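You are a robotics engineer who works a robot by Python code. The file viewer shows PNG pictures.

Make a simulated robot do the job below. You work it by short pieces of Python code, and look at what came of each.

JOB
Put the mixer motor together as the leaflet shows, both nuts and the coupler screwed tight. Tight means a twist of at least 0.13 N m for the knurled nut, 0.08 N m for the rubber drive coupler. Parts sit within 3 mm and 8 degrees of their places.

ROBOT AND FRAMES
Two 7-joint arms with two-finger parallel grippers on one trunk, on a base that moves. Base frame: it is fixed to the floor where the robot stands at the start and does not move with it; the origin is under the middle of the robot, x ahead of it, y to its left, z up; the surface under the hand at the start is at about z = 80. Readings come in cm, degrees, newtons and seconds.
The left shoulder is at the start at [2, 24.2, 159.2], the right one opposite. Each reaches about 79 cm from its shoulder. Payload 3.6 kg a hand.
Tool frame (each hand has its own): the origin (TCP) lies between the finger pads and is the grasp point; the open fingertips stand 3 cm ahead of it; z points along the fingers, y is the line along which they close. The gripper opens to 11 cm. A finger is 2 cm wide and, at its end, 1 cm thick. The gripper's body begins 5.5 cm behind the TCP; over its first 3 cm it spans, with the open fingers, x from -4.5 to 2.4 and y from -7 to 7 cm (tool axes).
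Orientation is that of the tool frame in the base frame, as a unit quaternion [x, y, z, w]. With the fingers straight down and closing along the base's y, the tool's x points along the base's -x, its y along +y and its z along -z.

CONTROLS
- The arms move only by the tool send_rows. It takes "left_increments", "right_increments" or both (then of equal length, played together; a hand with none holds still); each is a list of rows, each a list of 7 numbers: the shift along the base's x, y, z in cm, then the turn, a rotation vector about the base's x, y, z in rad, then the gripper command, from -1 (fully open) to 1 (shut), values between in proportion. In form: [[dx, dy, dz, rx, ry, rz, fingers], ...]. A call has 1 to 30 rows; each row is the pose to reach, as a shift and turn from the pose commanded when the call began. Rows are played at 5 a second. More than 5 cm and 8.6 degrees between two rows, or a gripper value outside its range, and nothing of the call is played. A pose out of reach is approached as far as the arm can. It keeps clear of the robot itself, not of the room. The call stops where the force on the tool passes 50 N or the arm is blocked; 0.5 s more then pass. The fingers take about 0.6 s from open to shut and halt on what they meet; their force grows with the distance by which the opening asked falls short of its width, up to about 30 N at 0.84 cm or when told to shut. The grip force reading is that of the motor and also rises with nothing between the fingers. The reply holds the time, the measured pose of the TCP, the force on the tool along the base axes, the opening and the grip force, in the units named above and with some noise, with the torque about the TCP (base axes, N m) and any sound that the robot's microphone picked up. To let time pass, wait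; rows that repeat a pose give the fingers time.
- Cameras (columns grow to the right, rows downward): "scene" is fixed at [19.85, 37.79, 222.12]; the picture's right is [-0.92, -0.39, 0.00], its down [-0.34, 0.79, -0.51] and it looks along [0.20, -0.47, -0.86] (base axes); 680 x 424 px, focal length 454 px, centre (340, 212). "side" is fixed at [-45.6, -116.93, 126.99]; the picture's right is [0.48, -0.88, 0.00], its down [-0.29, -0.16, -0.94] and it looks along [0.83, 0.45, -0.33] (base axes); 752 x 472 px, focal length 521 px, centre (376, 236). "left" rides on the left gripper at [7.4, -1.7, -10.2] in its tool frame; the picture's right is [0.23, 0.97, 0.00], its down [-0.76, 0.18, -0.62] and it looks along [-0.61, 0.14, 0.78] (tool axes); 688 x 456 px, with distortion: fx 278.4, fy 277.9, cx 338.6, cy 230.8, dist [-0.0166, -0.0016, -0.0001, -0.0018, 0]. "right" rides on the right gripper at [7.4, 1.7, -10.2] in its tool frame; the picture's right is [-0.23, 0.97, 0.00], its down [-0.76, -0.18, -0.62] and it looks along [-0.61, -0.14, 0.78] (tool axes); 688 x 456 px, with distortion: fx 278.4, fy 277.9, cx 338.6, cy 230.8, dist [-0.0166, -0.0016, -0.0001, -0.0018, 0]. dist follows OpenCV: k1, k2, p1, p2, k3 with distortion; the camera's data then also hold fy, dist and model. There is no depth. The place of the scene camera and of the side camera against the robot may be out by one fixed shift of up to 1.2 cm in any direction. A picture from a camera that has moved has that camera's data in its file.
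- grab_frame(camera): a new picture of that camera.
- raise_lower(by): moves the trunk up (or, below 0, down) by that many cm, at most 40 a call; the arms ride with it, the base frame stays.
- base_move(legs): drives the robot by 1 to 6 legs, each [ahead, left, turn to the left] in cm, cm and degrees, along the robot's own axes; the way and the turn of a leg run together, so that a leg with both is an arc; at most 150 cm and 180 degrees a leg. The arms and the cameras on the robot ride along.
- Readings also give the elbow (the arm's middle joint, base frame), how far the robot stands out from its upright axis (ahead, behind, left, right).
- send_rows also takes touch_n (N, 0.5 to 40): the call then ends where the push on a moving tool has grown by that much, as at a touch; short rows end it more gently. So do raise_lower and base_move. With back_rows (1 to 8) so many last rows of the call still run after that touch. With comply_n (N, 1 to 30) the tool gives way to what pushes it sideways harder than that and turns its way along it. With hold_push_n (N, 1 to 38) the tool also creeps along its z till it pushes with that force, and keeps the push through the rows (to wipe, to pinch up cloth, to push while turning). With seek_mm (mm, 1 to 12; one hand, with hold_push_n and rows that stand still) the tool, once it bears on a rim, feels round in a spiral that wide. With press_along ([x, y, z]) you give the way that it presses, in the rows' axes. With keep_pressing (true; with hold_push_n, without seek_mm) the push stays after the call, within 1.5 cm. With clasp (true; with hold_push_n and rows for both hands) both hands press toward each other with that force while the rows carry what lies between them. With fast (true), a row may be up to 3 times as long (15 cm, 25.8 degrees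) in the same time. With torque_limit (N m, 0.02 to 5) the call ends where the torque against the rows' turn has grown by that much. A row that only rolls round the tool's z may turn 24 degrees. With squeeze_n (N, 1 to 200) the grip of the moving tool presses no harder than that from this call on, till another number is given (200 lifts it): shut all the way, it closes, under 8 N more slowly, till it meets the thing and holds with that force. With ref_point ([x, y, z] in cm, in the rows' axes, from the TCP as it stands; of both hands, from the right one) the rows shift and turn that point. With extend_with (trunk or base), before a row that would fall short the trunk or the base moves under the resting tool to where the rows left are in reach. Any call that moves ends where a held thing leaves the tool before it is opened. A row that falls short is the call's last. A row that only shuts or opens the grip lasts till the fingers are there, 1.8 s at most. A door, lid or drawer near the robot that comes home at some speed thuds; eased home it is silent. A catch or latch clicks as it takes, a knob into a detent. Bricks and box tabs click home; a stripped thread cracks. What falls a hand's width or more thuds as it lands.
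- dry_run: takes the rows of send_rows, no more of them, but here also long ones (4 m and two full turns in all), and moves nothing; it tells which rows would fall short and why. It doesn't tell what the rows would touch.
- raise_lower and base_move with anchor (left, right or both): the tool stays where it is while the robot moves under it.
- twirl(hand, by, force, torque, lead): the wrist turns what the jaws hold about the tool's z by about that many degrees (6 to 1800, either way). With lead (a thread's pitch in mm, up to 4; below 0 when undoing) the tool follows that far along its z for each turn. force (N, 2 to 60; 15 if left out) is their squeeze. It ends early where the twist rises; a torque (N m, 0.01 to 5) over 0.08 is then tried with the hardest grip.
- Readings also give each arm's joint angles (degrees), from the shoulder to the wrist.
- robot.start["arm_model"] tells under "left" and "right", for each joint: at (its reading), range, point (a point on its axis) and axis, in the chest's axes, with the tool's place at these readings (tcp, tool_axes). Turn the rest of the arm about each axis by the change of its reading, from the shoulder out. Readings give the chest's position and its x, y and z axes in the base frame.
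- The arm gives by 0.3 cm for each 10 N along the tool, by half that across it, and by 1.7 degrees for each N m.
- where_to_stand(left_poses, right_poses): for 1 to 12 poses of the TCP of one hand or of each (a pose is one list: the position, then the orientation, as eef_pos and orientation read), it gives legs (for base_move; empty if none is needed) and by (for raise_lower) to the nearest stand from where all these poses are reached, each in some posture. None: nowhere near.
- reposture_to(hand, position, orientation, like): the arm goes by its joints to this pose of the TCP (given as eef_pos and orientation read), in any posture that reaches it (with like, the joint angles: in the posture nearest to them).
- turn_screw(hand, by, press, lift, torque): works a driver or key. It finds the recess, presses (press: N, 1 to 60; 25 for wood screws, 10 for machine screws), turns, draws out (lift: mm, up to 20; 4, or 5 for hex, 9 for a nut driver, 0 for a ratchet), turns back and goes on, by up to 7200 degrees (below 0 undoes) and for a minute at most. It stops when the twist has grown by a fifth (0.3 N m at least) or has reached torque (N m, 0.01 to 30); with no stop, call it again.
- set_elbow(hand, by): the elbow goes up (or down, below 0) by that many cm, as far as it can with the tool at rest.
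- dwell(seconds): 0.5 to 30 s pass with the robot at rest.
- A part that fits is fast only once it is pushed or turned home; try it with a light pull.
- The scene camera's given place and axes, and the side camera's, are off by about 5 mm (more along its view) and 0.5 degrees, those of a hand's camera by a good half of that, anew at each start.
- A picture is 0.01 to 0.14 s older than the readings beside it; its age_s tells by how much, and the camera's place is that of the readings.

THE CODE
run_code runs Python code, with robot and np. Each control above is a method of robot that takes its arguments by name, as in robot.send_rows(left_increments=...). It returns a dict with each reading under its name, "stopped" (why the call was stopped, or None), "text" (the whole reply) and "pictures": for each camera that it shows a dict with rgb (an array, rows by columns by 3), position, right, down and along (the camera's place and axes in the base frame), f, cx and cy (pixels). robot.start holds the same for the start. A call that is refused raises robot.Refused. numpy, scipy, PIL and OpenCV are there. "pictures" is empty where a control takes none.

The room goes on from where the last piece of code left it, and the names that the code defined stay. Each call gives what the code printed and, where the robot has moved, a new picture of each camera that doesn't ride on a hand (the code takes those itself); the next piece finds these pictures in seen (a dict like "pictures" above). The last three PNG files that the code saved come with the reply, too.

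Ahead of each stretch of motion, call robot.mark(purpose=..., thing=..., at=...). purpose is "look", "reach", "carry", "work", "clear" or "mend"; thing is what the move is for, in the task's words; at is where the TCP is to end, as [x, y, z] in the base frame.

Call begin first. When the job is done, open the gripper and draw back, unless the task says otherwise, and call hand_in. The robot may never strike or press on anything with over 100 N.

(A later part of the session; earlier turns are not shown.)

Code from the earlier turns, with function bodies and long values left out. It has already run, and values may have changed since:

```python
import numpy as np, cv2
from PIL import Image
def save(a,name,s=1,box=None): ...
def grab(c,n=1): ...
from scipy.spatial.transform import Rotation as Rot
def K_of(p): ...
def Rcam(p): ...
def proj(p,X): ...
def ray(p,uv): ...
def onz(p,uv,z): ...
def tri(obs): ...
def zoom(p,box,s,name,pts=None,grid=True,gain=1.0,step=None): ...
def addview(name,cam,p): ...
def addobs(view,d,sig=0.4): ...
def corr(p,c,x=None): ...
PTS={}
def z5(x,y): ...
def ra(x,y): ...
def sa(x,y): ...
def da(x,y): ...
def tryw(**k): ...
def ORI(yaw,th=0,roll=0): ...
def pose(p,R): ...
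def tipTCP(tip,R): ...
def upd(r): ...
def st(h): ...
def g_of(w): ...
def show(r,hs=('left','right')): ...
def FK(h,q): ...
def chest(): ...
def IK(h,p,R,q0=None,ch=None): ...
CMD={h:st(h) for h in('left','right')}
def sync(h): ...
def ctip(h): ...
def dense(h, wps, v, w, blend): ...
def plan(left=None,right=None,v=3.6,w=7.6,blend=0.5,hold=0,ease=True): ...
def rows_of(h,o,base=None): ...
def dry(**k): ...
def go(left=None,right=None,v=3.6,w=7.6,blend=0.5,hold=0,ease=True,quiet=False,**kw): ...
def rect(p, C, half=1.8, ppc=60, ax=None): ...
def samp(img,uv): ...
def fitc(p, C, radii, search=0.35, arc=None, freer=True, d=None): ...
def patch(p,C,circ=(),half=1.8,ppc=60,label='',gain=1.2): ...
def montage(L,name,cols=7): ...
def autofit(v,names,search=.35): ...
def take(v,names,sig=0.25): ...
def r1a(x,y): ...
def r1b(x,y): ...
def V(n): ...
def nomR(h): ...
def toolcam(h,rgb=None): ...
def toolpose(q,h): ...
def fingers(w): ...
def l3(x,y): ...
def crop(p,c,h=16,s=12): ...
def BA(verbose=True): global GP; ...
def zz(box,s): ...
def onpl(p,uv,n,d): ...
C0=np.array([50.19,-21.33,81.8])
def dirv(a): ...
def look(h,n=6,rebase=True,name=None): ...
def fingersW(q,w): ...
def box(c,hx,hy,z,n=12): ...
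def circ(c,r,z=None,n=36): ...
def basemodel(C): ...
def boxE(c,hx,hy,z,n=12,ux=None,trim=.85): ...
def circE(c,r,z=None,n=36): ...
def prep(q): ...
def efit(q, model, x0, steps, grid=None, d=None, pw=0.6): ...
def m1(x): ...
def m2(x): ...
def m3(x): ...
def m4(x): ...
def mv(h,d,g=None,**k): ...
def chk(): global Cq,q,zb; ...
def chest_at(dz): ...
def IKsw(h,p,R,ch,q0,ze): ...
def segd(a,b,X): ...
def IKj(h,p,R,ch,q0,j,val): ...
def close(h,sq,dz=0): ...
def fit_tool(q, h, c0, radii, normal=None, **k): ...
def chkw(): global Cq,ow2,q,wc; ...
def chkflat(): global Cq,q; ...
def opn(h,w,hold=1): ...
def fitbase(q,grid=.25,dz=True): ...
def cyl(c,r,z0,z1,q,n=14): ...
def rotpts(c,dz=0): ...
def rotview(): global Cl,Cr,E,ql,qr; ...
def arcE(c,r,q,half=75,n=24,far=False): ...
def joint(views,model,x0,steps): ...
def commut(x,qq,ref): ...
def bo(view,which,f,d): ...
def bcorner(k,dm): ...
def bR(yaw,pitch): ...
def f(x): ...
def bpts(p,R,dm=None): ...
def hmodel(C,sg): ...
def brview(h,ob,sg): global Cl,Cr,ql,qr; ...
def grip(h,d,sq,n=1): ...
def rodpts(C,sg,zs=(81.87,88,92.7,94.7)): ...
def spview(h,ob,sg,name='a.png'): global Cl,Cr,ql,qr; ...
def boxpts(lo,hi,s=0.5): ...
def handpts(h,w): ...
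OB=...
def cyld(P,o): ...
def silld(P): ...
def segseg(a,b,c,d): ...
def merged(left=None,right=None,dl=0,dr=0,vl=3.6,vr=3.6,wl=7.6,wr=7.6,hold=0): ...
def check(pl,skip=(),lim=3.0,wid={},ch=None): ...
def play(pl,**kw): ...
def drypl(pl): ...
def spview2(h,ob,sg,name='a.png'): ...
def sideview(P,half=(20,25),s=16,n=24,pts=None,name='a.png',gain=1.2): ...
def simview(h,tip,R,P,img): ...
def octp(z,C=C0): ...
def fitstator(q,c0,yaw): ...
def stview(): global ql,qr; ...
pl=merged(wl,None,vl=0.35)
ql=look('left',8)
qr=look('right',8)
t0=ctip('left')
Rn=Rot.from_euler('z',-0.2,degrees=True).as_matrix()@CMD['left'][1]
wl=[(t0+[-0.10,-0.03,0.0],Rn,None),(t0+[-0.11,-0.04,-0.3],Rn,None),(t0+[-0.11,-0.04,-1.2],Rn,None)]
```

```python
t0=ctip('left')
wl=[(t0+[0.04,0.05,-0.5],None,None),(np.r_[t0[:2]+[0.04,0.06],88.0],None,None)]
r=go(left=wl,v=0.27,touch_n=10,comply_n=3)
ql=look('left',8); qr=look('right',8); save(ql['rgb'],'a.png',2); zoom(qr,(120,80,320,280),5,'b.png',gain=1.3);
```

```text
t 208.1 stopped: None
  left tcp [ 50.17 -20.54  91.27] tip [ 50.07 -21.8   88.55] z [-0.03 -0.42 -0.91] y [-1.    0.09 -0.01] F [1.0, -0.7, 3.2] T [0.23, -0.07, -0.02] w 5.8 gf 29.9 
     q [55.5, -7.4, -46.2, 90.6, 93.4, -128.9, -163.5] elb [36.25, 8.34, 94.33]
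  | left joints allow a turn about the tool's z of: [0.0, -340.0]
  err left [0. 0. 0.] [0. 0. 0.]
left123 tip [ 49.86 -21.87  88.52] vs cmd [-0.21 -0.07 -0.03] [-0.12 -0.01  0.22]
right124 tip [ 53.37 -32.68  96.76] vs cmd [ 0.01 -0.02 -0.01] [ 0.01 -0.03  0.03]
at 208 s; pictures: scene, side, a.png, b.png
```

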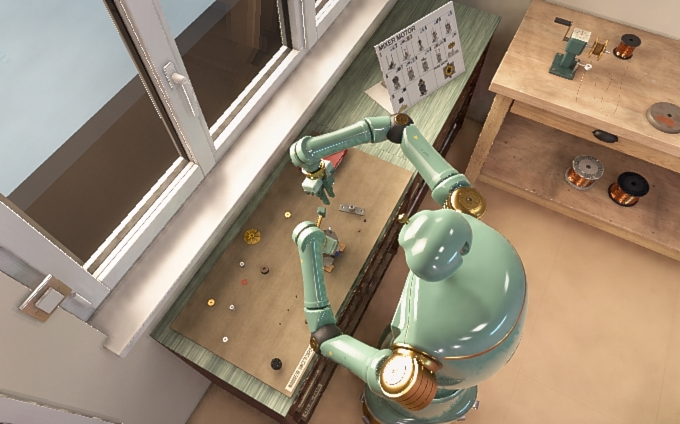

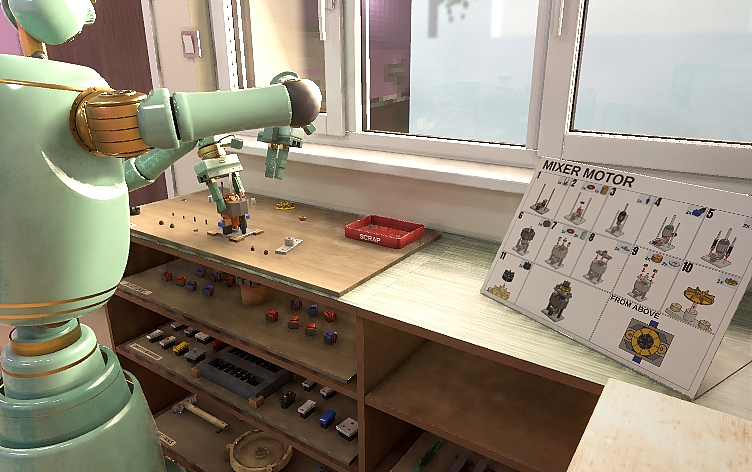

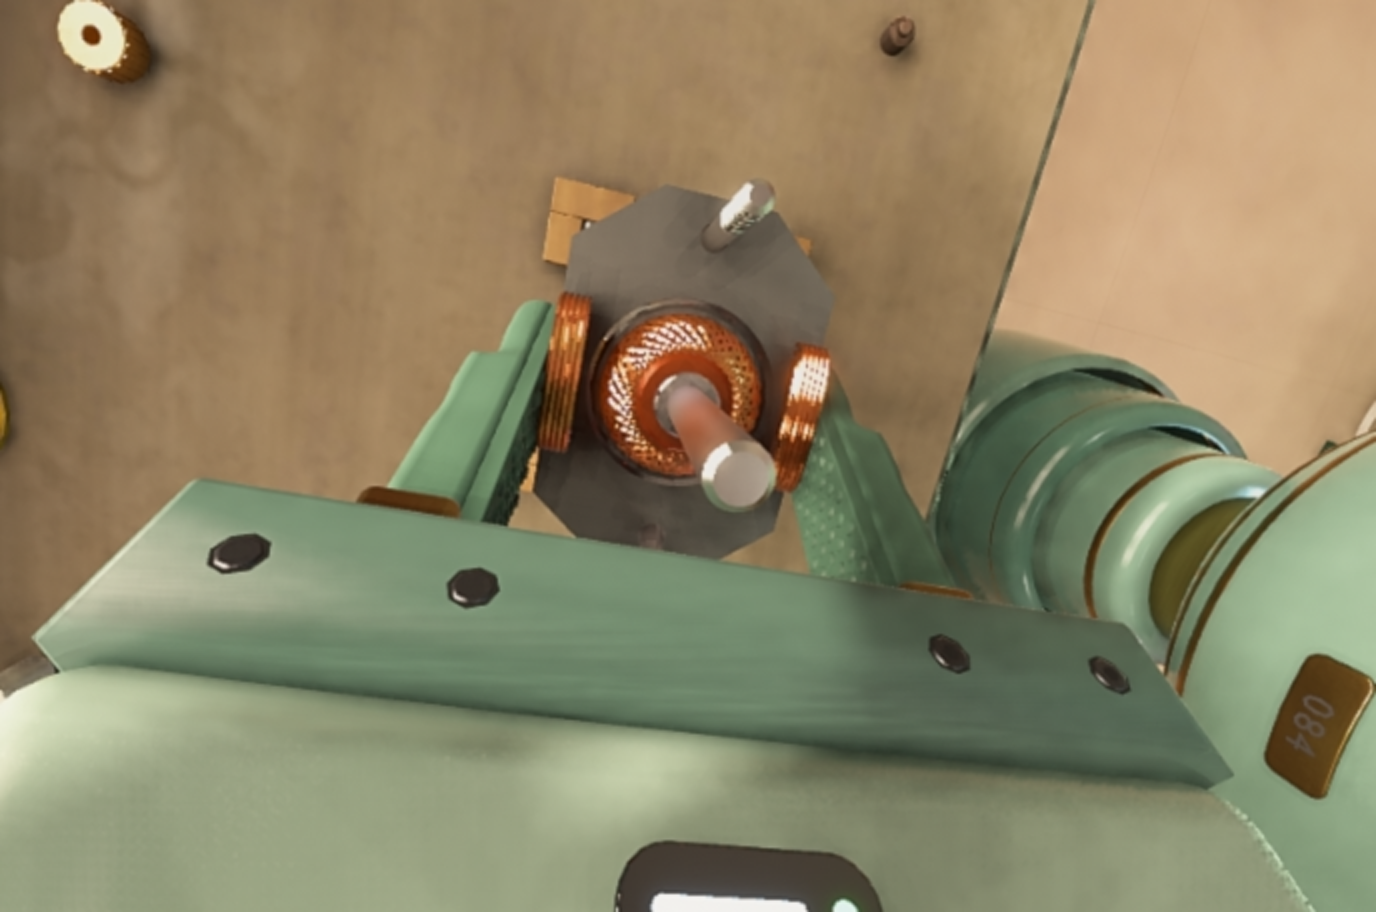

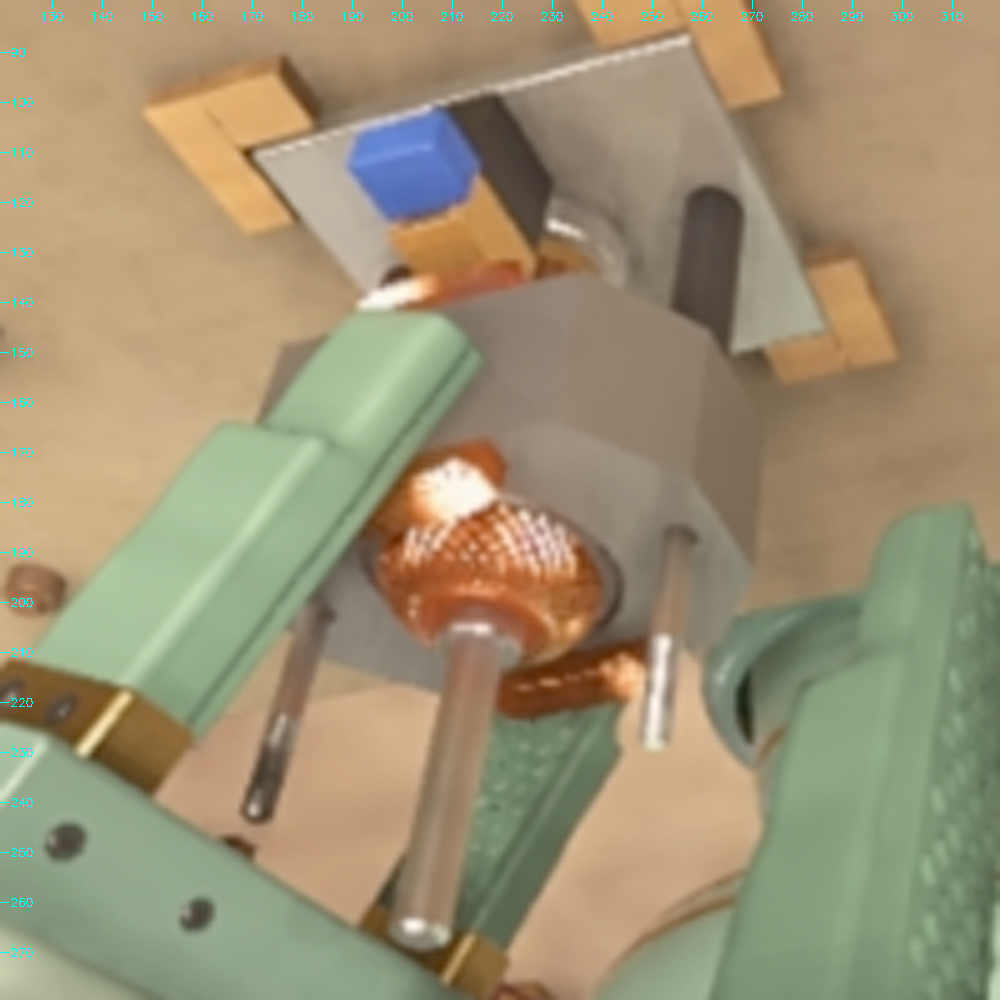

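```python
OB['core']=(C0[:2],1.8,92.1); OB['stat']=(C0[:2],4.3,90.7)
def ik(h,tip,R,q0=None,ch=None):
    q,e,el=IK(h,tipTCP(np.array(tip,float),R),R,q0,ch); return q.round(0),round(e,2),el.round(0)
q0=[75,0,-60,80,110,-130,-130]
for nm,tip,R in(('red pick',(70.8,-1.5,81.2),ORI(-255,0)),('red hover',(70.8,-1.5,85),ORI(-255,0)),('shaft',(50.1,-21.3,98.3),ORI(-255,0)),('collar',(50.1,-21.3,92.3),ORI(-255,0)),
  ('wspB',(69.7,7.9,82),ORI(-230,-15)),('rodL',(50.4,-18,96),ORI(-268,-15)),('wspA',(74,-6.4,82),ORI(-205,-15)),('rodR',(49.7,-24.7,96),ORI(-268,-15)),('rodR',(49.7,-24.7,91.5),ORI(-268,-15))):
    print(nm,*ik('left',tip,R,q0))
for nm in('left103','left106','right97','right93'):
    q=V(nm)
    for k,rr in(('redB',[0.43,0.97]),('wspA',[0.28,0.61]),('wspB',[0.28,0.61])):
        u=proj(q,PTS[k])[0]
        if 15<u[0]<670 and 10<u[1]<260: print(nm,k,*fitc(q,np.array(PTS[k],float),rr))
```

```text
red pick [  76.    4.  -57.   54.   90. -120. -171.] 4.93 [ 43.  14. 103.]
red hover [  77.    2.  -49.   52.   90. -128. -171.] 3.72 [ 43.  13. 104.]
shaft [  94.  -11.  -71.   74.  130. -138. -120.] 0.0 [ 43.   6. 112.]
collar [  84.  -11.  -70.   75.  119. -137. -124.] 0.0 [ 43.   6. 107.]
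wspB [  69.   22.  -49.   65.   89. -103. -169.] 0.0 [ 40.  24. 101.]
rodL [  78.    0.  -58.   93.  117. -133. -139.] 0.0 [ 43.  12. 104.]
wspA [  83.   -5.  -67.   31.   83.  -85. -147.] 0.0 [ 43.   9. 106.]
rodR [  78.  -11.  -59.   82.  110. -131. -141.] 0.0 [ 42.   6. 105.]
rodR [  72.  -11.  -60.   82.  102. -127. -146.] 0.0 [ 41.   6. 102.]
left103 redB [70.93 -1.69 80.99] [0.47 0.96] 8.004549222350418
left103 wspA [73.99 -6.35 83.06] [0.25 0.62] 19.547471410918806
left103 wspB [69.72  7.93 83.08] [0.25 0.62] 19.133940482158742
left106 redB [70.91 -1.39 80.99] [0.46 0.96] 10.605329485324381
left106 wspA [73.89 -6.08 83.06] [0.26 0.63] 18.017796876782587
right97 wspB [69.57  7.89 83.08] [0.26 0.63] 18.1691585465158
right93 redB [70.64 -1.22 80.99] [0.4  1.03] 9.14464280590877
right93 wspB [69.63  8.11 83.08] [0.27 0.64] 16.65755875677308
at 208 s; pictures: none, as the robot has not moved
```

```python
t0=ctip('left'); Rn=CMD['left'][1]
robot.mark(purpose='clear', thing='stator', at=list(tipTCP(t0-9*Rn[:,2],Rn)))
opn('left',7.2)
RW=ORI(-215,0); tW=np.array([70.85,-1.5,83.8])
wl=[(t0-9.5*Rn[:,2],None,None),(np.array([57,-11,98.]),ORI(-255,-17),g_of(5)),(np.array([68,-3,90.]),ORI(-222,-3),g_of(3.2)),(tW,RW,g_of(3.0))]
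tv=np.array([54.5,-39.,97.]); RV=ORI(175,17)
pl=merged(wl,[(tv,RV,None)],vl=3.3,vr=1.5,dr=2); check(pl); drypl(pl)
robot.mark(purpose='reach', thing='red washer', at=list(tipTCP(tW,RW)))
r=play(pl)
ql=look('left',12); qr=look('right',12)
c,rs,s=fitc(ql,np.array([70.85,-1.5,81.2]),[0.43,0.97]); print(c,rs,s,(c-ql['tip'])@ql['R'])
montage([patch(ql,c,[(c,rs)],half=2.5,ppc=100)],'a.png'); save(qr['rgb'],'b.png',2); save(ql['rgb'],'c.png',1)
```

```text
15 rows; arm axes [18.1  0. ] hands [2.5 0. ] {('left', 'finger', 'shaft'): (2.96, 0), ('left', 'finger', 'core'): (1.56, 1), ('left', 'finger', 'stat'): (-0.92, 0), ('left', 'body', 'shaft'): (0.94, 0), ('left', 'body', 'rodL'): (1.86, 0), ('left', 'cam', 'sill'): (1.21, 14)} end q {'left': array([  87.,   -8.,  -55.,   18.,   84., -106., -158.]), 'right': array([ 106.,   48.,  -92.,   86.,  154., -132.,  -86.])}
every row is in reach
t 213.8 stopped: None
  left tcp [71.24 -1.11 86.52] tip [71.25 -1.11 83.52] z [ 0. -0. -1.] y [-0.58 -0.82 -0.  ] F [0.2, 0.5, -1.1] T [-0.03, 0.0, 0.01] w 3.0 gf 0.1 
     q [87.6, -10.1, -52.6, 13.3, 81.1, -103.4, -162.4] elb [43.34, 6.72, 109.7]
  right tcp [ 55.39 -39.1   99.68] tip [ 54.51 -39.01  96.81] z [-0.29  0.03 -0.96] y [-0.09 -1.   -0.01] F [-0.7, 0.5, 0.4] T [-0.02, 0.02, -0.03] w 2.18 gf 0.1 
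     q [105.7, 48.3, -91.6, 86.6, 153.8, -132.0, -86.6] elb [36.24, -55.42, 116.33]
  | left joints allow a turn about the tool's z of: [10.0, 0.0]
  | right joints allow a turn about the tool's z of: [290.0, -110.0]
  err left [ 0.39  0.39 -0.28] [-0.07 -0.22 -0.28]
  err right [ 0.02 -0.02 -0.19] [0.31 0.03 0.09]
left125 tip [71.04 -1.17 83.55] vs cmd [ 0.19  0.33 -0.25] [-0.03 -0.23 -0.27]
right126 tip [ 54.43 -39.04  96.93] vs cmd [-0.07 -0.04 -0.07] [ 0.21 -0.06  0.04]
[70.6  -1.36 81.2 ] [0.44 1.02] 7.239861522551714 [-0.26  0.41  2.35]
at 214 s; pictures: scene, side, a.png, b.png, c.png
```

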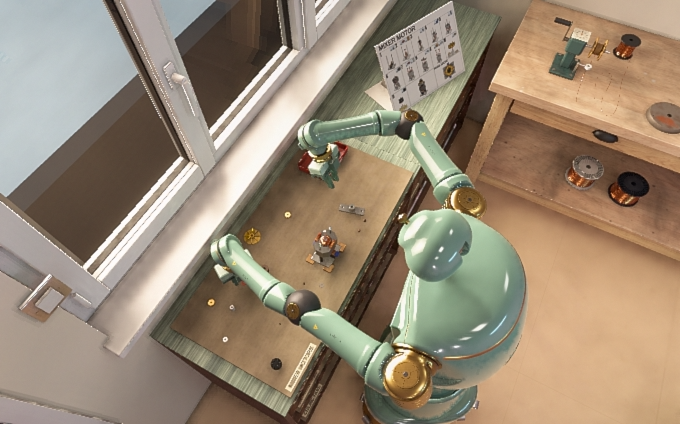

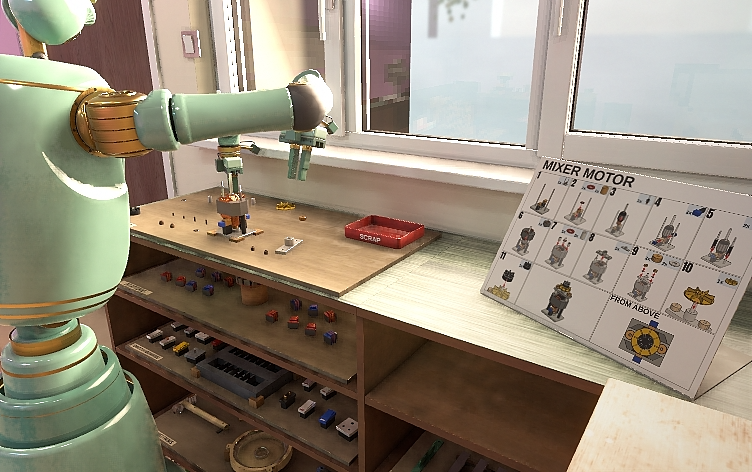

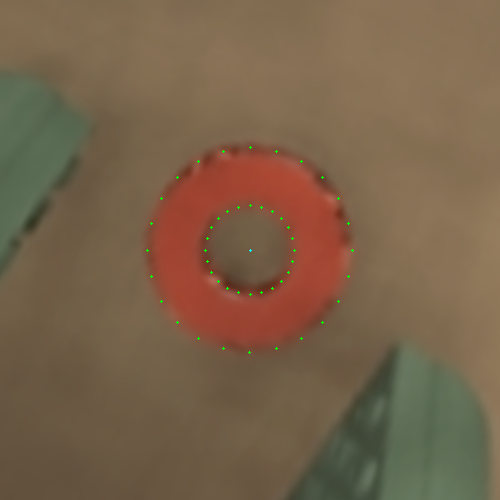

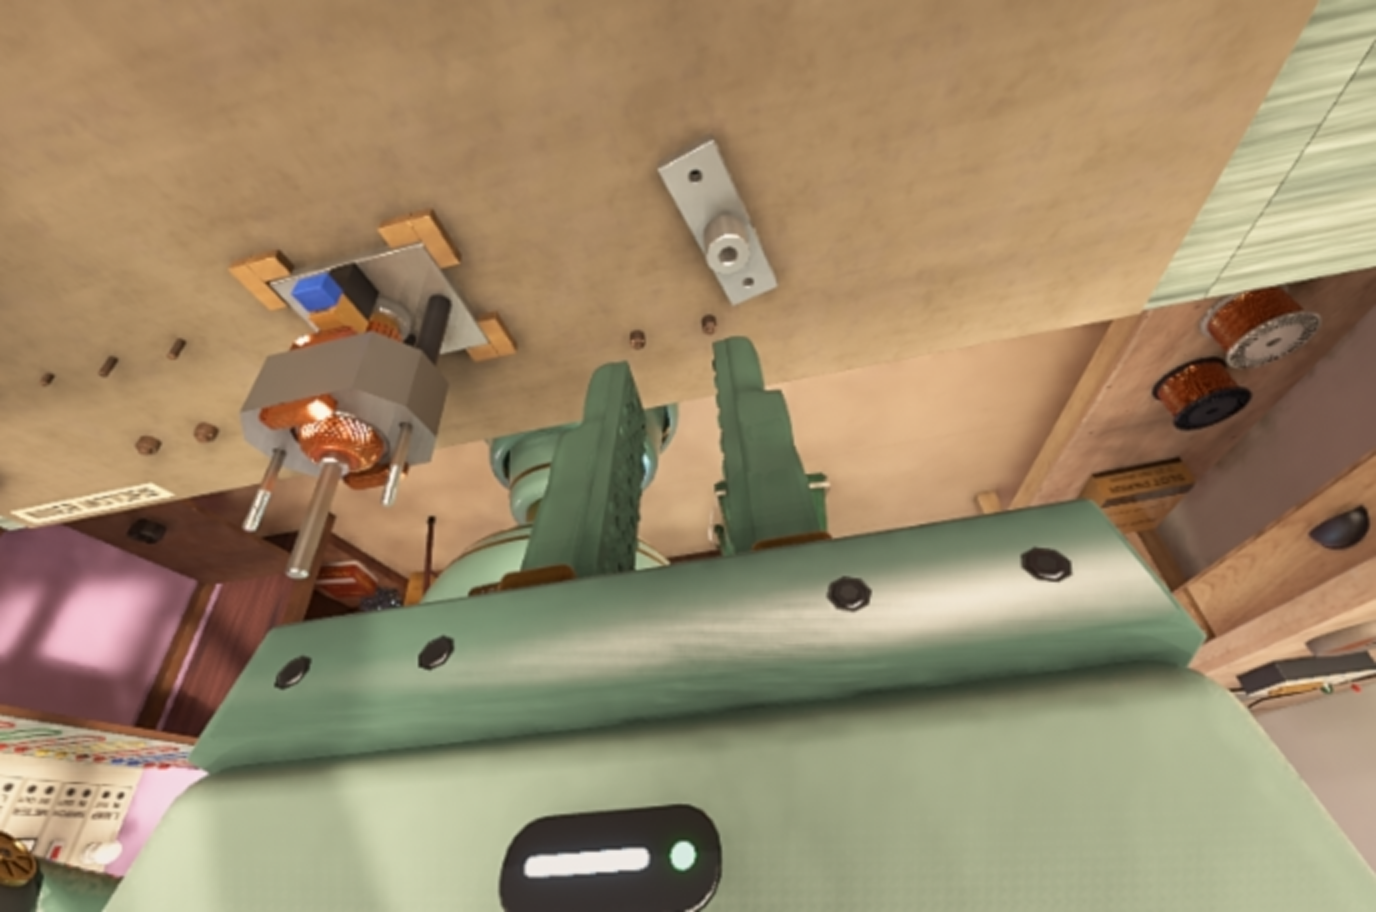

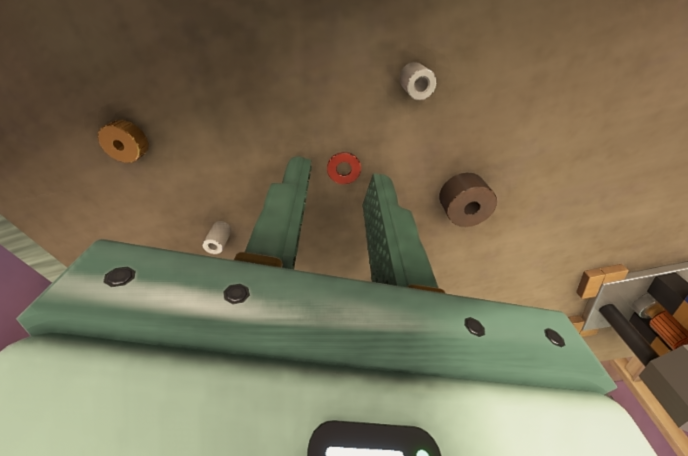

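```python
tg=np.r_[c[:2]+[-0.03,0.02],81.65]
wl=[(tg+[0,0,0.6],None,None),(tg,None,None)]
pl=merged(wl,None,vl=0.6); check(pl); drypl(pl)
drypl(merged([(tg-[0,0,0.6],None,None)],None,vl=0.6))
r=play(pl)
ql=look('left',12)
c,rs,s=fitc(ql,np.r_[c[:2],81.22],[0.43,0.99]); print(c,rs,s,(c-ql['tip'])@ql['R'])
montage([patch(ql,c,[(c,rs)],half=2.5,ppc=100)],'a.png')
```

```text
6 rows; arm axes [40.3  3. ] hands [29.3  3. ] {('left', 'cam', 'sill'): (0.98, 0), ('left', 'finger', 'cup'): (2.81, 5)} end q {'left': array([  84.,   -8.,  -53.,   19.,   81., -104., -160.])}
every row is in reach
every row is in reach
t 215.5 stopped: None
  left tcp [70.56 -1.6  84.58] tip [70.57 -1.6  81.58] z [ 0.  0. -1.] y [-0.58 -0.82 -0.  ] F [0.2, 0.0, 0.0] T [0.0, -0.01, 0.02] w 3.0 gf 0.1 
     q [84.0, -8.8, -51.0, 18.3, 78.5, -103.7, -160.1] elb [43.15, 7.53, 107.51]
  | left joints allow a turn about the tool's z of: [10.0, -340.0]
  err left [-0.01 -0.27 -0.07] [ 0.05 -0.19 -0.2 ]
left127 tip [70.45 -1.62 81.59] vs cmd [-0.12 -0.28 -0.06] [-0.03 -0.16 -0.08]
[70.6  -1.46 81.22] [0.45 1.01] 7.013115126703116 [ 0.03 -0.21  0.37]
at 215 s; pictures: scene, side, a.png
```

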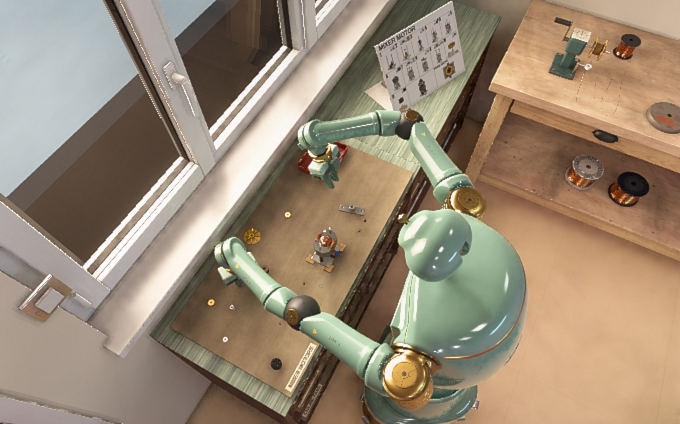

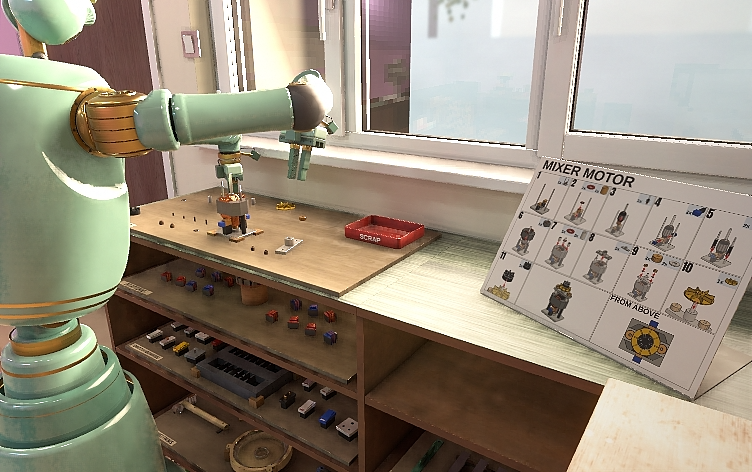

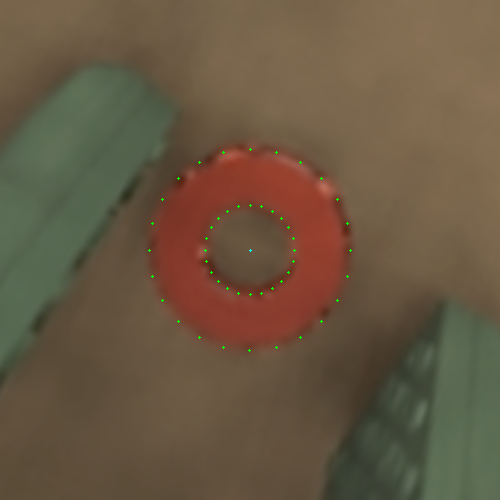

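```python
r=mv('left',[0.06,0.08,-0.7],v=0.1,touch_n=2)
r=close('left',5)
ql=look('left',12)
cw,rs,s=fit_tool(ql,'left',[0,0,-0.15],[0.43,0.98]); print(cw,rs,s)
c=ql['tip']+ql['R']@cw
montage([patch(ql,c,[(c,rs)],half=2.5,ppc=100)],'a.png')
```

```text
t 217.4 stopped: stopped in row 7 (left hand): the force on the tool changed by as much as was asked; the commanded pose now lies on the row's line, as far along as the tool got
  left tcp [70.59 -1.6  84.31] tip [70.61 -1.6  81.31] z [ 0.01  0.   -1.  ] y [-0.58 -0.82 -0.  ] F [0.3, -0.1, 0.7] T [-0.01, 0.05, -0.01] w 3.0 gf 0.0 
     q [85.9, -10.3, -56.3, 13.0, 82.5, -100.1, -163.3] elb [43.44, 6.3, 108.19]
  | left joints allow a turn about the tool's z of: [10.0, -330.0]
  | stopped in row 7 (left hand): the force on the tool changed by as much as was asked; the commanded pose now lies on the row's line, as far along as the tool got
  err left [0. 0. 0.] [0. 0. 0.]
t 218.8 stopped: None
  left tcp [70.56 -1.63 84.33] tip [70.57 -1.63 81.33] z [ 0. -0. -1.] y [-0.58 -0.82 -0.  ] F [0.6, 0.8, -0.5] T [0.0, 0.02, 0.01] w 1.91 gf 6.2 
     q [86.0, -10.5, -56.1, 12.7, 82.4, -100.1, -163.5] elb [43.35, 6.44, 108.19]
  | left joints allow a turn about the tool's z of: [10.0, -330.0]
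left128 tip [70.69 -1.59 81.24] vs cmd [ 0.08  0.01 -0.07] [-0.14  0.17  0.06]
[-0.13  0.01 -0.15] [0.45 0.98] 6.437400669941364
at 219 s; pictures: scene, side, a.png
```

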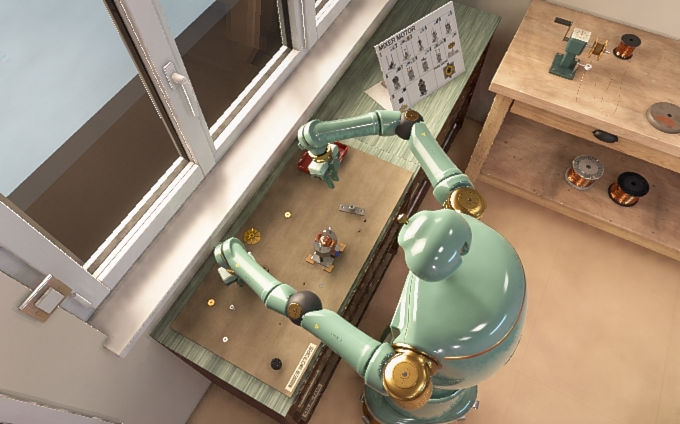

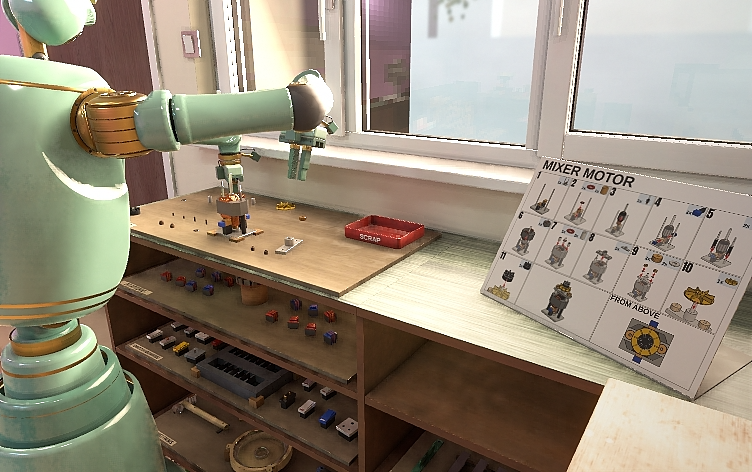

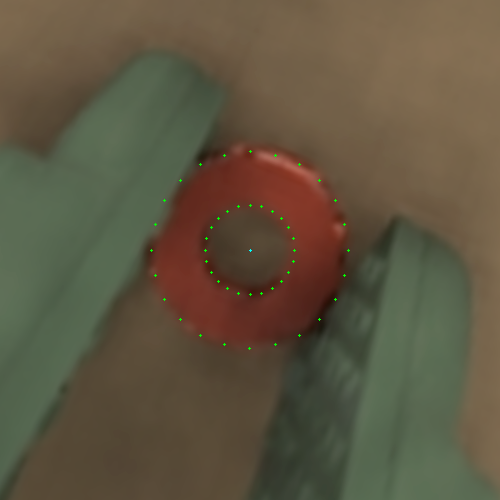

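```python
SH=np.array([50.05,-21.33,97.45])
RW2=ORI(-235,0); tH=np.r_[SH[:2],98.35]-RW2@(cw*[1,1,0])
t0=ctip('left')
wl=[(t0+[-0.5,0,3.5],None,None),(np.array([62,-9,95.]),ORI(-222,0),None),(np.array([53,-18.5,99.3]),ORI(-233,0),None),(tH,RW2,None)]
pl=merged(wl,None,vl=3.0); check(pl,wid={'left':1.9}); drypl(pl)
```

```text
15 rows; arm axes [19.2 14. ] hands [ 4.5 14. ] {('left', 'cam', 'sill'): (1.38, 0), ('left', 'finger', 'shaft'): (0.87, 14)} end q {'left': array([  94.,  -12.,  -70.,   73.,  130., -139., -100.])}
every row is in reach
at 219 s; pictures: scene, side
```

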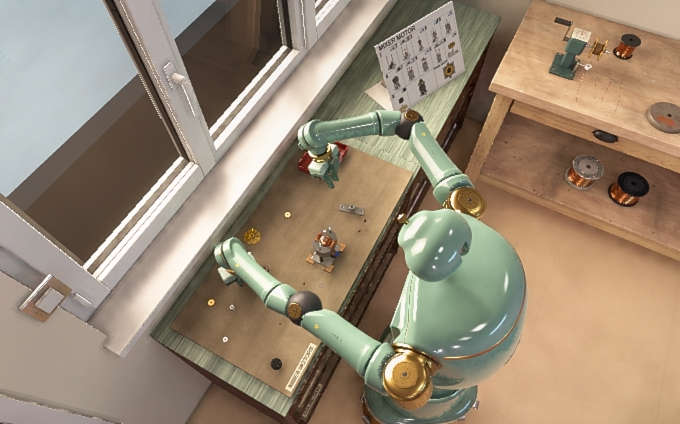

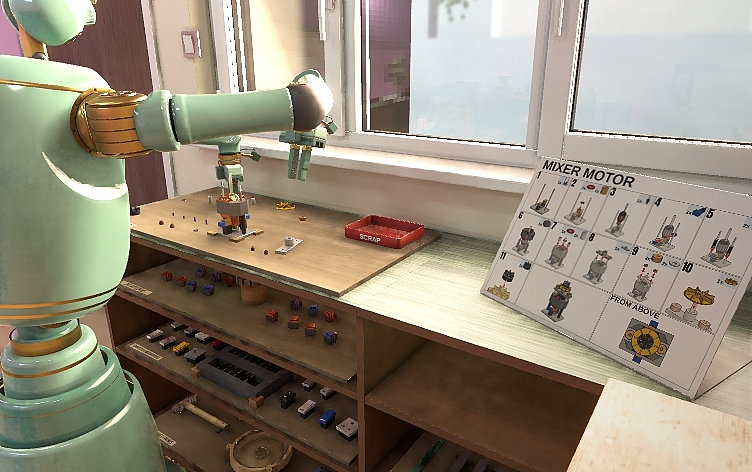

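```python
robot.mark(purpose='carry', thing='red washer', at=list(tipTCP(tH,RW2)))
r=play(pl)
ql=look('left',14); qr=look('right',14)
cw2,rs,s=fit_tool(ql,'left',cw,[0.43,0.98],search=.15); print(cw2,rs,s)
def two(P,hl=45,hr=30,pl_=None,pr_=None,name='a.png',gl=1.3,gr=1.3):
    A=[]
    for q,h_,pp,g in((ql,hl,pl_,gl),(qr,hr,pr_,gr)):
        u=proj(q,P)[0].round().astype(int); u=np.clip(u,h_,[687-h_,455-h_]); a=zoom(q,(u[0]-h_,u[1]-h_,u[0]+h_,u[1]+h_),900//(2*h_),None,gain=g,pts=None if pp is None else proj(q,np.asarray(pp)[:,:3]))
        A.append(cv2.copyMakeBorder(a,0,900-a.shape[0],0,0,cv2.BORDER_CONSTANT))
    Image.fromarray(np.concatenate(A,1)).save(name)
two(SH,pl_=np.r_[circ(SH,.28,97.45,12),circ(SH,.6,92.15,16)])
```

```text
t 222.3 stopped: None
  left tcp [ 50.17 -21.48 101.38] tip [ 50.17 -21.5   98.38] z [-0.   -0.01 -1.  ] y [-0.82 -0.58  0.  ] F [0.0, -0.5, -0.2] T [0.02, 0.0, 0.01] w 1.91 gf 6.9 
     q [95.2, -10.9, -71.7, 74.1, 130.0, -135.6, -101.4] elb [43.09, 6.02, 112.38]
  | left joints allow a turn about the tool's z of: [90.0, -310.0]
  err left [ 0.04 -0.05  0.03] [-0.36  0.06  0.38]
left129 tip [ 50.07 -21.27  98.32] vs cmd [-0.05  0.16 -0.03] [-0.45  0.05  0.46]
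right130 tip [ 54.44 -39.05  96.92] vs cmd [ 0.01 -0.01 -0.  ] [ 0.15 -0.05  0.02]
[-0.1  -0.02 -0.15] [0.42 0.98] 11.32125145260693
at 222 s; pictures: scene, side, a.png
```

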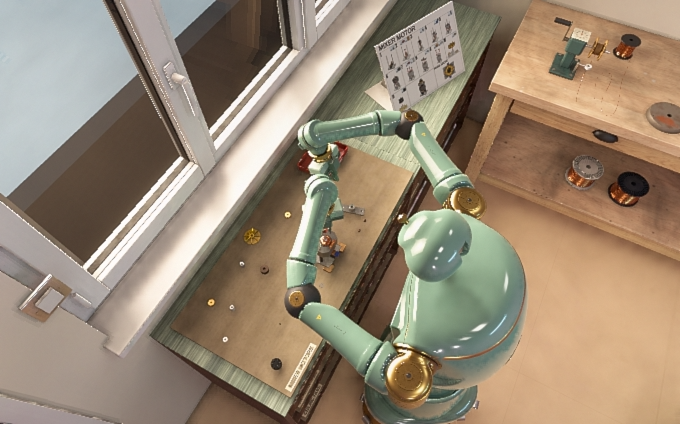

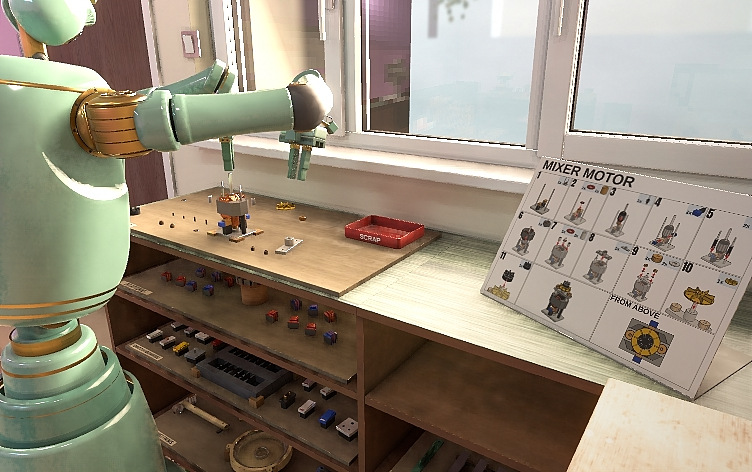

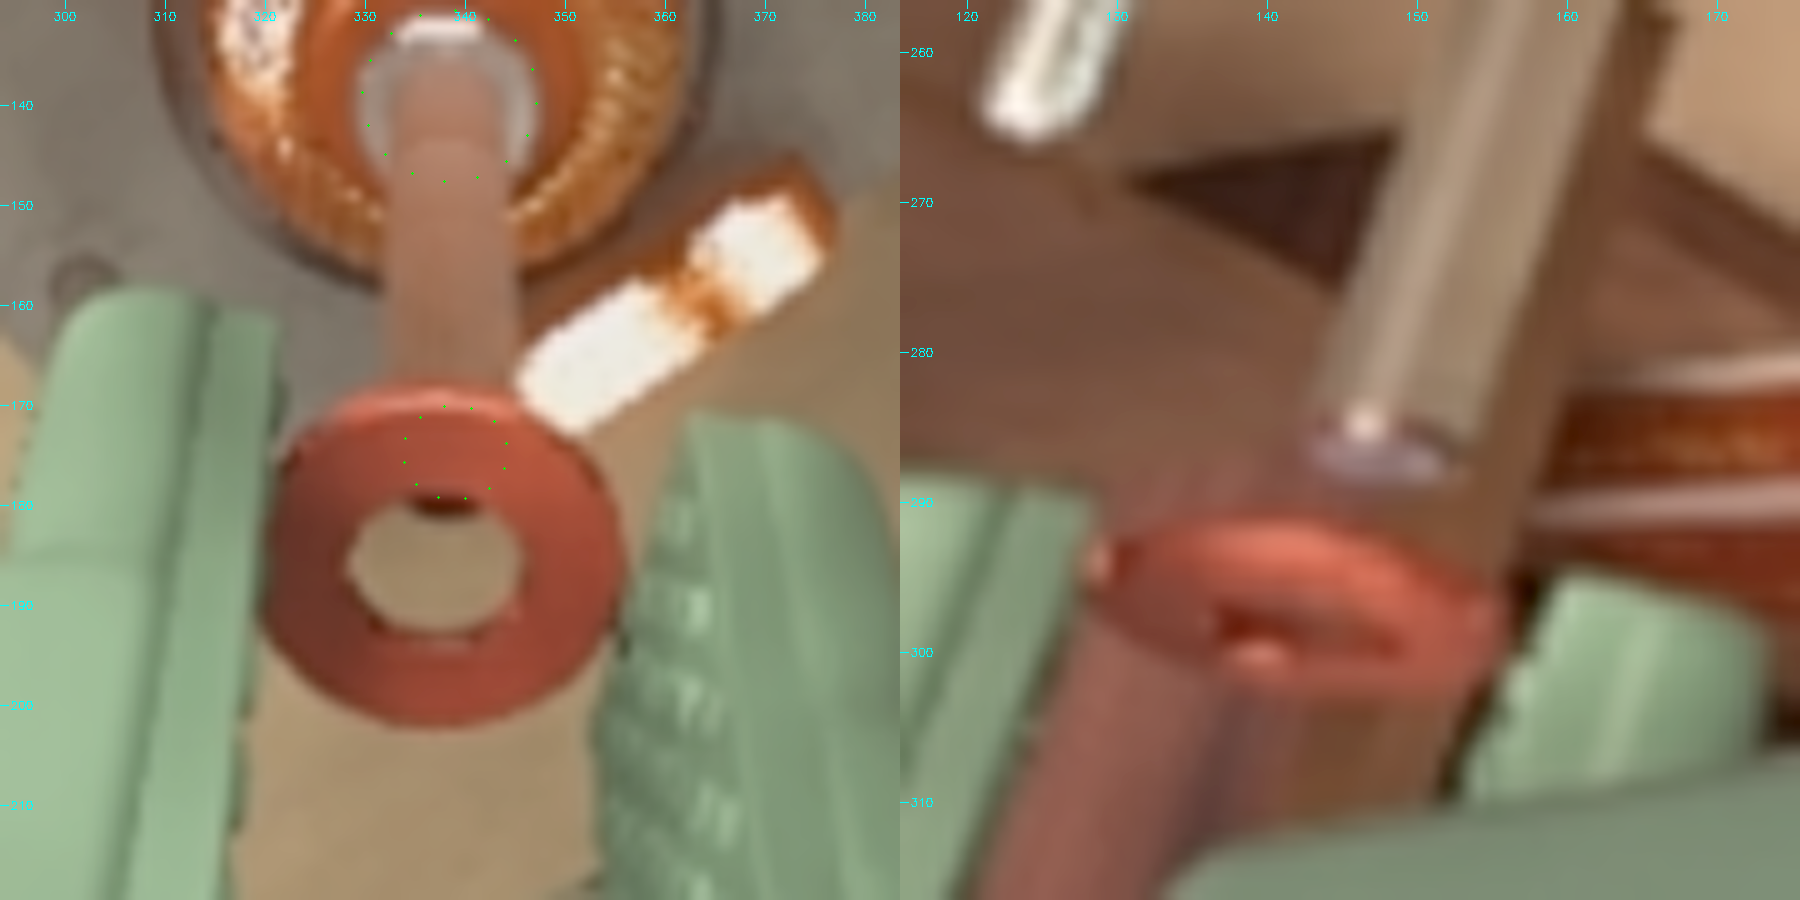

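```python
r=mv('left',[-0.06,-0.07,-0.5],v=0.2)
ql=look('left',14); qr=look('right',14)
two(SH,pl_=np.r_[circ(SH,.28,97.45,12),circ(SH,.6,92.15,16)])
```

```text
t 223.3 stopped: None
  left tcp [ 50.05 -21.72 101.  ] tip [ 50.05 -21.74  98.  ] z [-0.   -0.01 -1.  ] y [-0.82 -0.58  0.  ] F [-0.7, -0.5, -0.3] T [0.01, -0.01, -0.01] w 1.91 gf 6.7 
     q [94.5, -11.4, -71.7, 73.8, 129.1, -135.3, -101.7] elb [43.2, 5.7, 112.26]
  | left joints allow a turn about the tool's z of: [80.0, -320.0]
  err left [ 0.03 -0.4   0.18] [ 0.09  0.01 -0.08]
left131 tip [ 50.15 -21.52  97.91] vs cmd [ 0.14 -0.17  0.09] [-0.07 -0.01  0.06]
right132 tip [ 54.42 -39.06  96.92] vs cmd [-0.02 -0.01  0.  ] [ 0.11 -0.03  0.02]
at 223 s; pictures: scene, side, a.png
```

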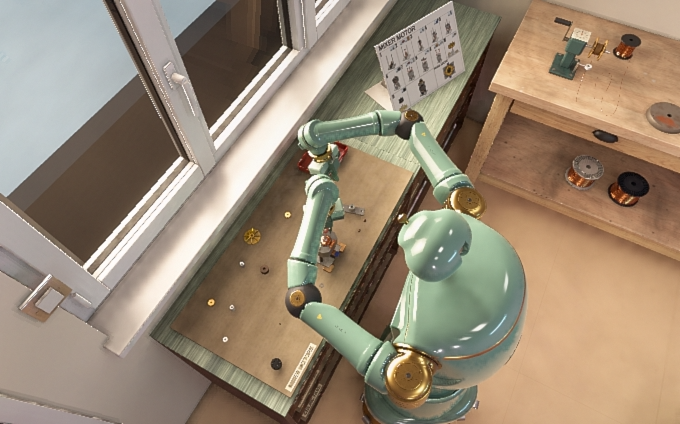

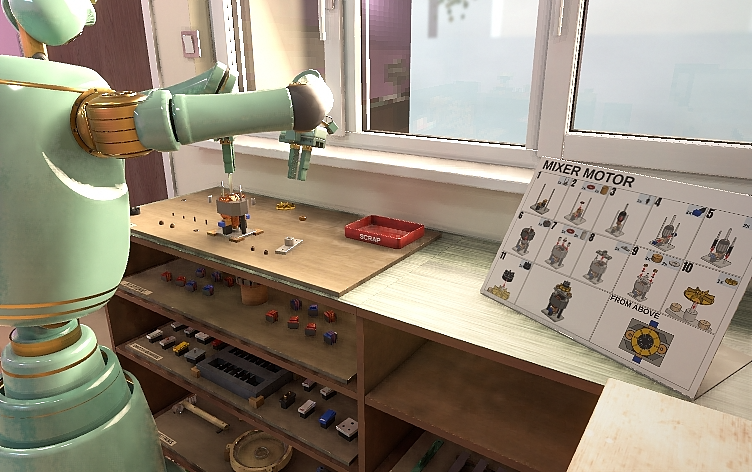

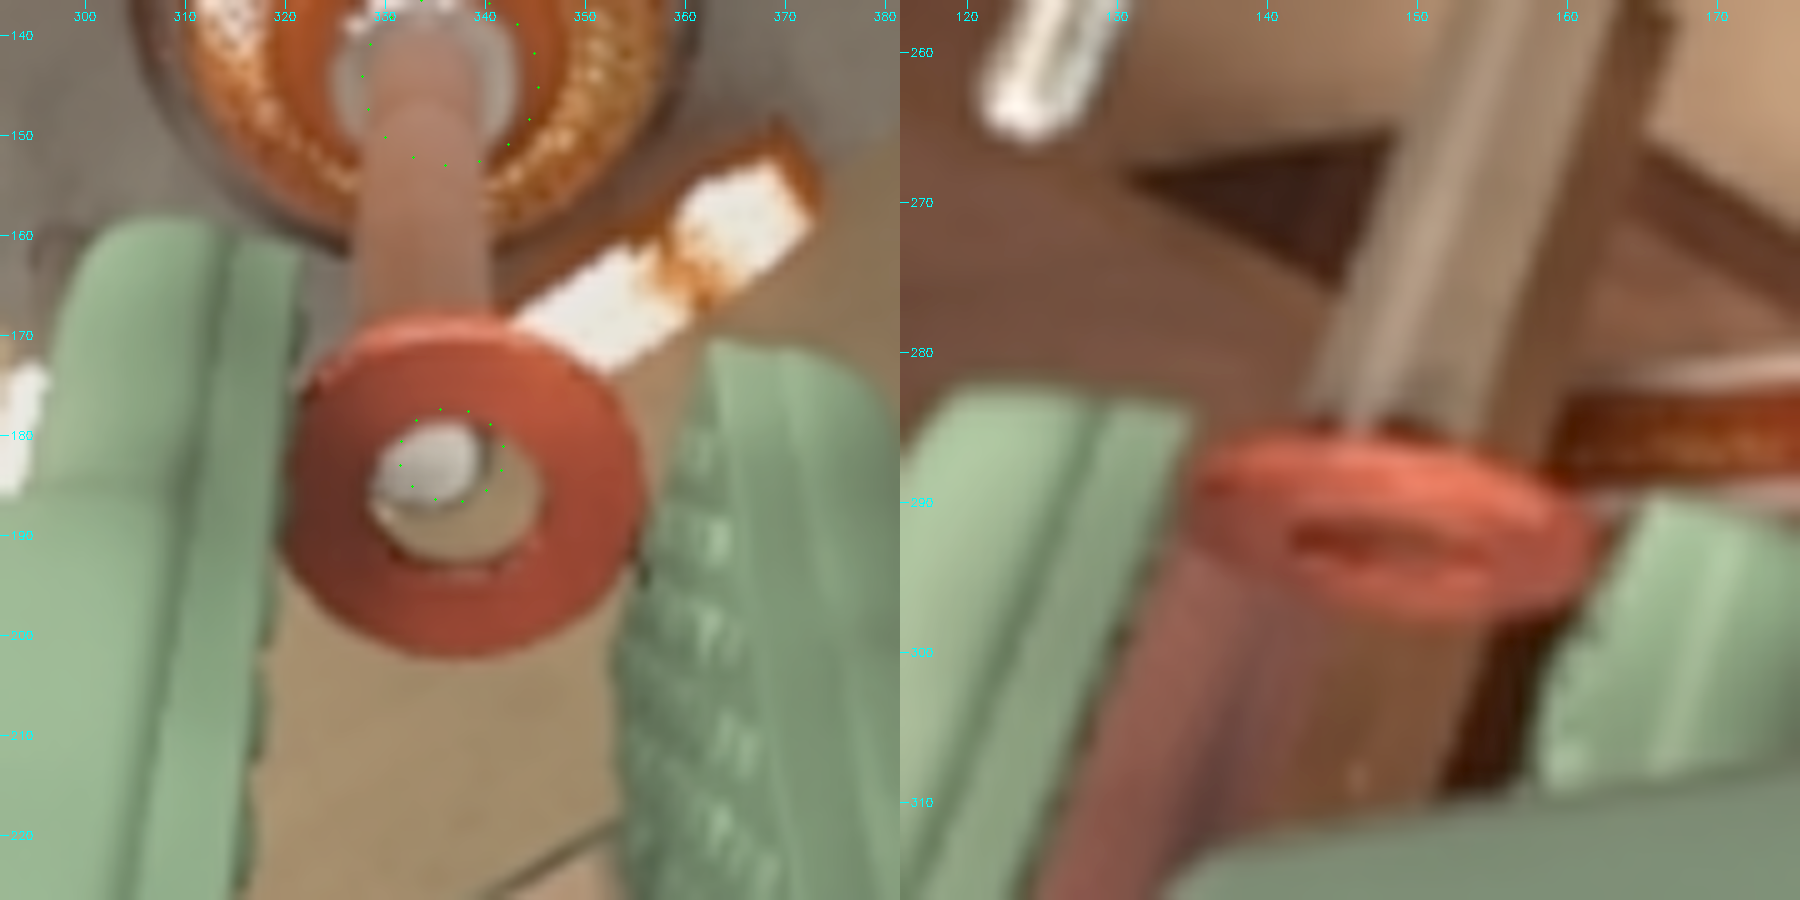

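```python
r=mv('left',[0.09,0.10,-0.15],v=0.1)
ql=look('left',14); qr=look('right',14)
two(SH,pl_=np.r_[circ(SH,.28,97.45,12),circ(SH,.6,92.15,16)])
```

```text
t 224.6 stopped: None
  left tcp [ 50.17 -21.47 100.67] tip [ 50.17 -21.49  97.67] z [-0.   -0.01 -1.  ] y [-0.82 -0.58  0.  ] F [-1.3, -0.1, -0.1] T [0.04, 0.01, 0.02] w 1.91 gf 6.6 
     q [94.1, -11.1, -71.7, 73.9, 128.6, -135.1, -102.0] elb [43.48, 5.7, 112.02]
  | left joints allow a turn about the tool's z of: [80.0, -320.0]
  err left [-0.08 -0.08 -0.09] [ 0.11  0.01 -0.09]
left133 tip [ 50.12 -21.46  97.62] vs cmd [-0.12 -0.05 -0.14] [-0.01  0.    0.01]
right134 tip [ 54.43 -39.05  96.92] vs cmd [ 0.01  0.01 -0.  ] [ 0.07 -0.02  0.01]
at 225 s; pictures: scene, side, a.png
```

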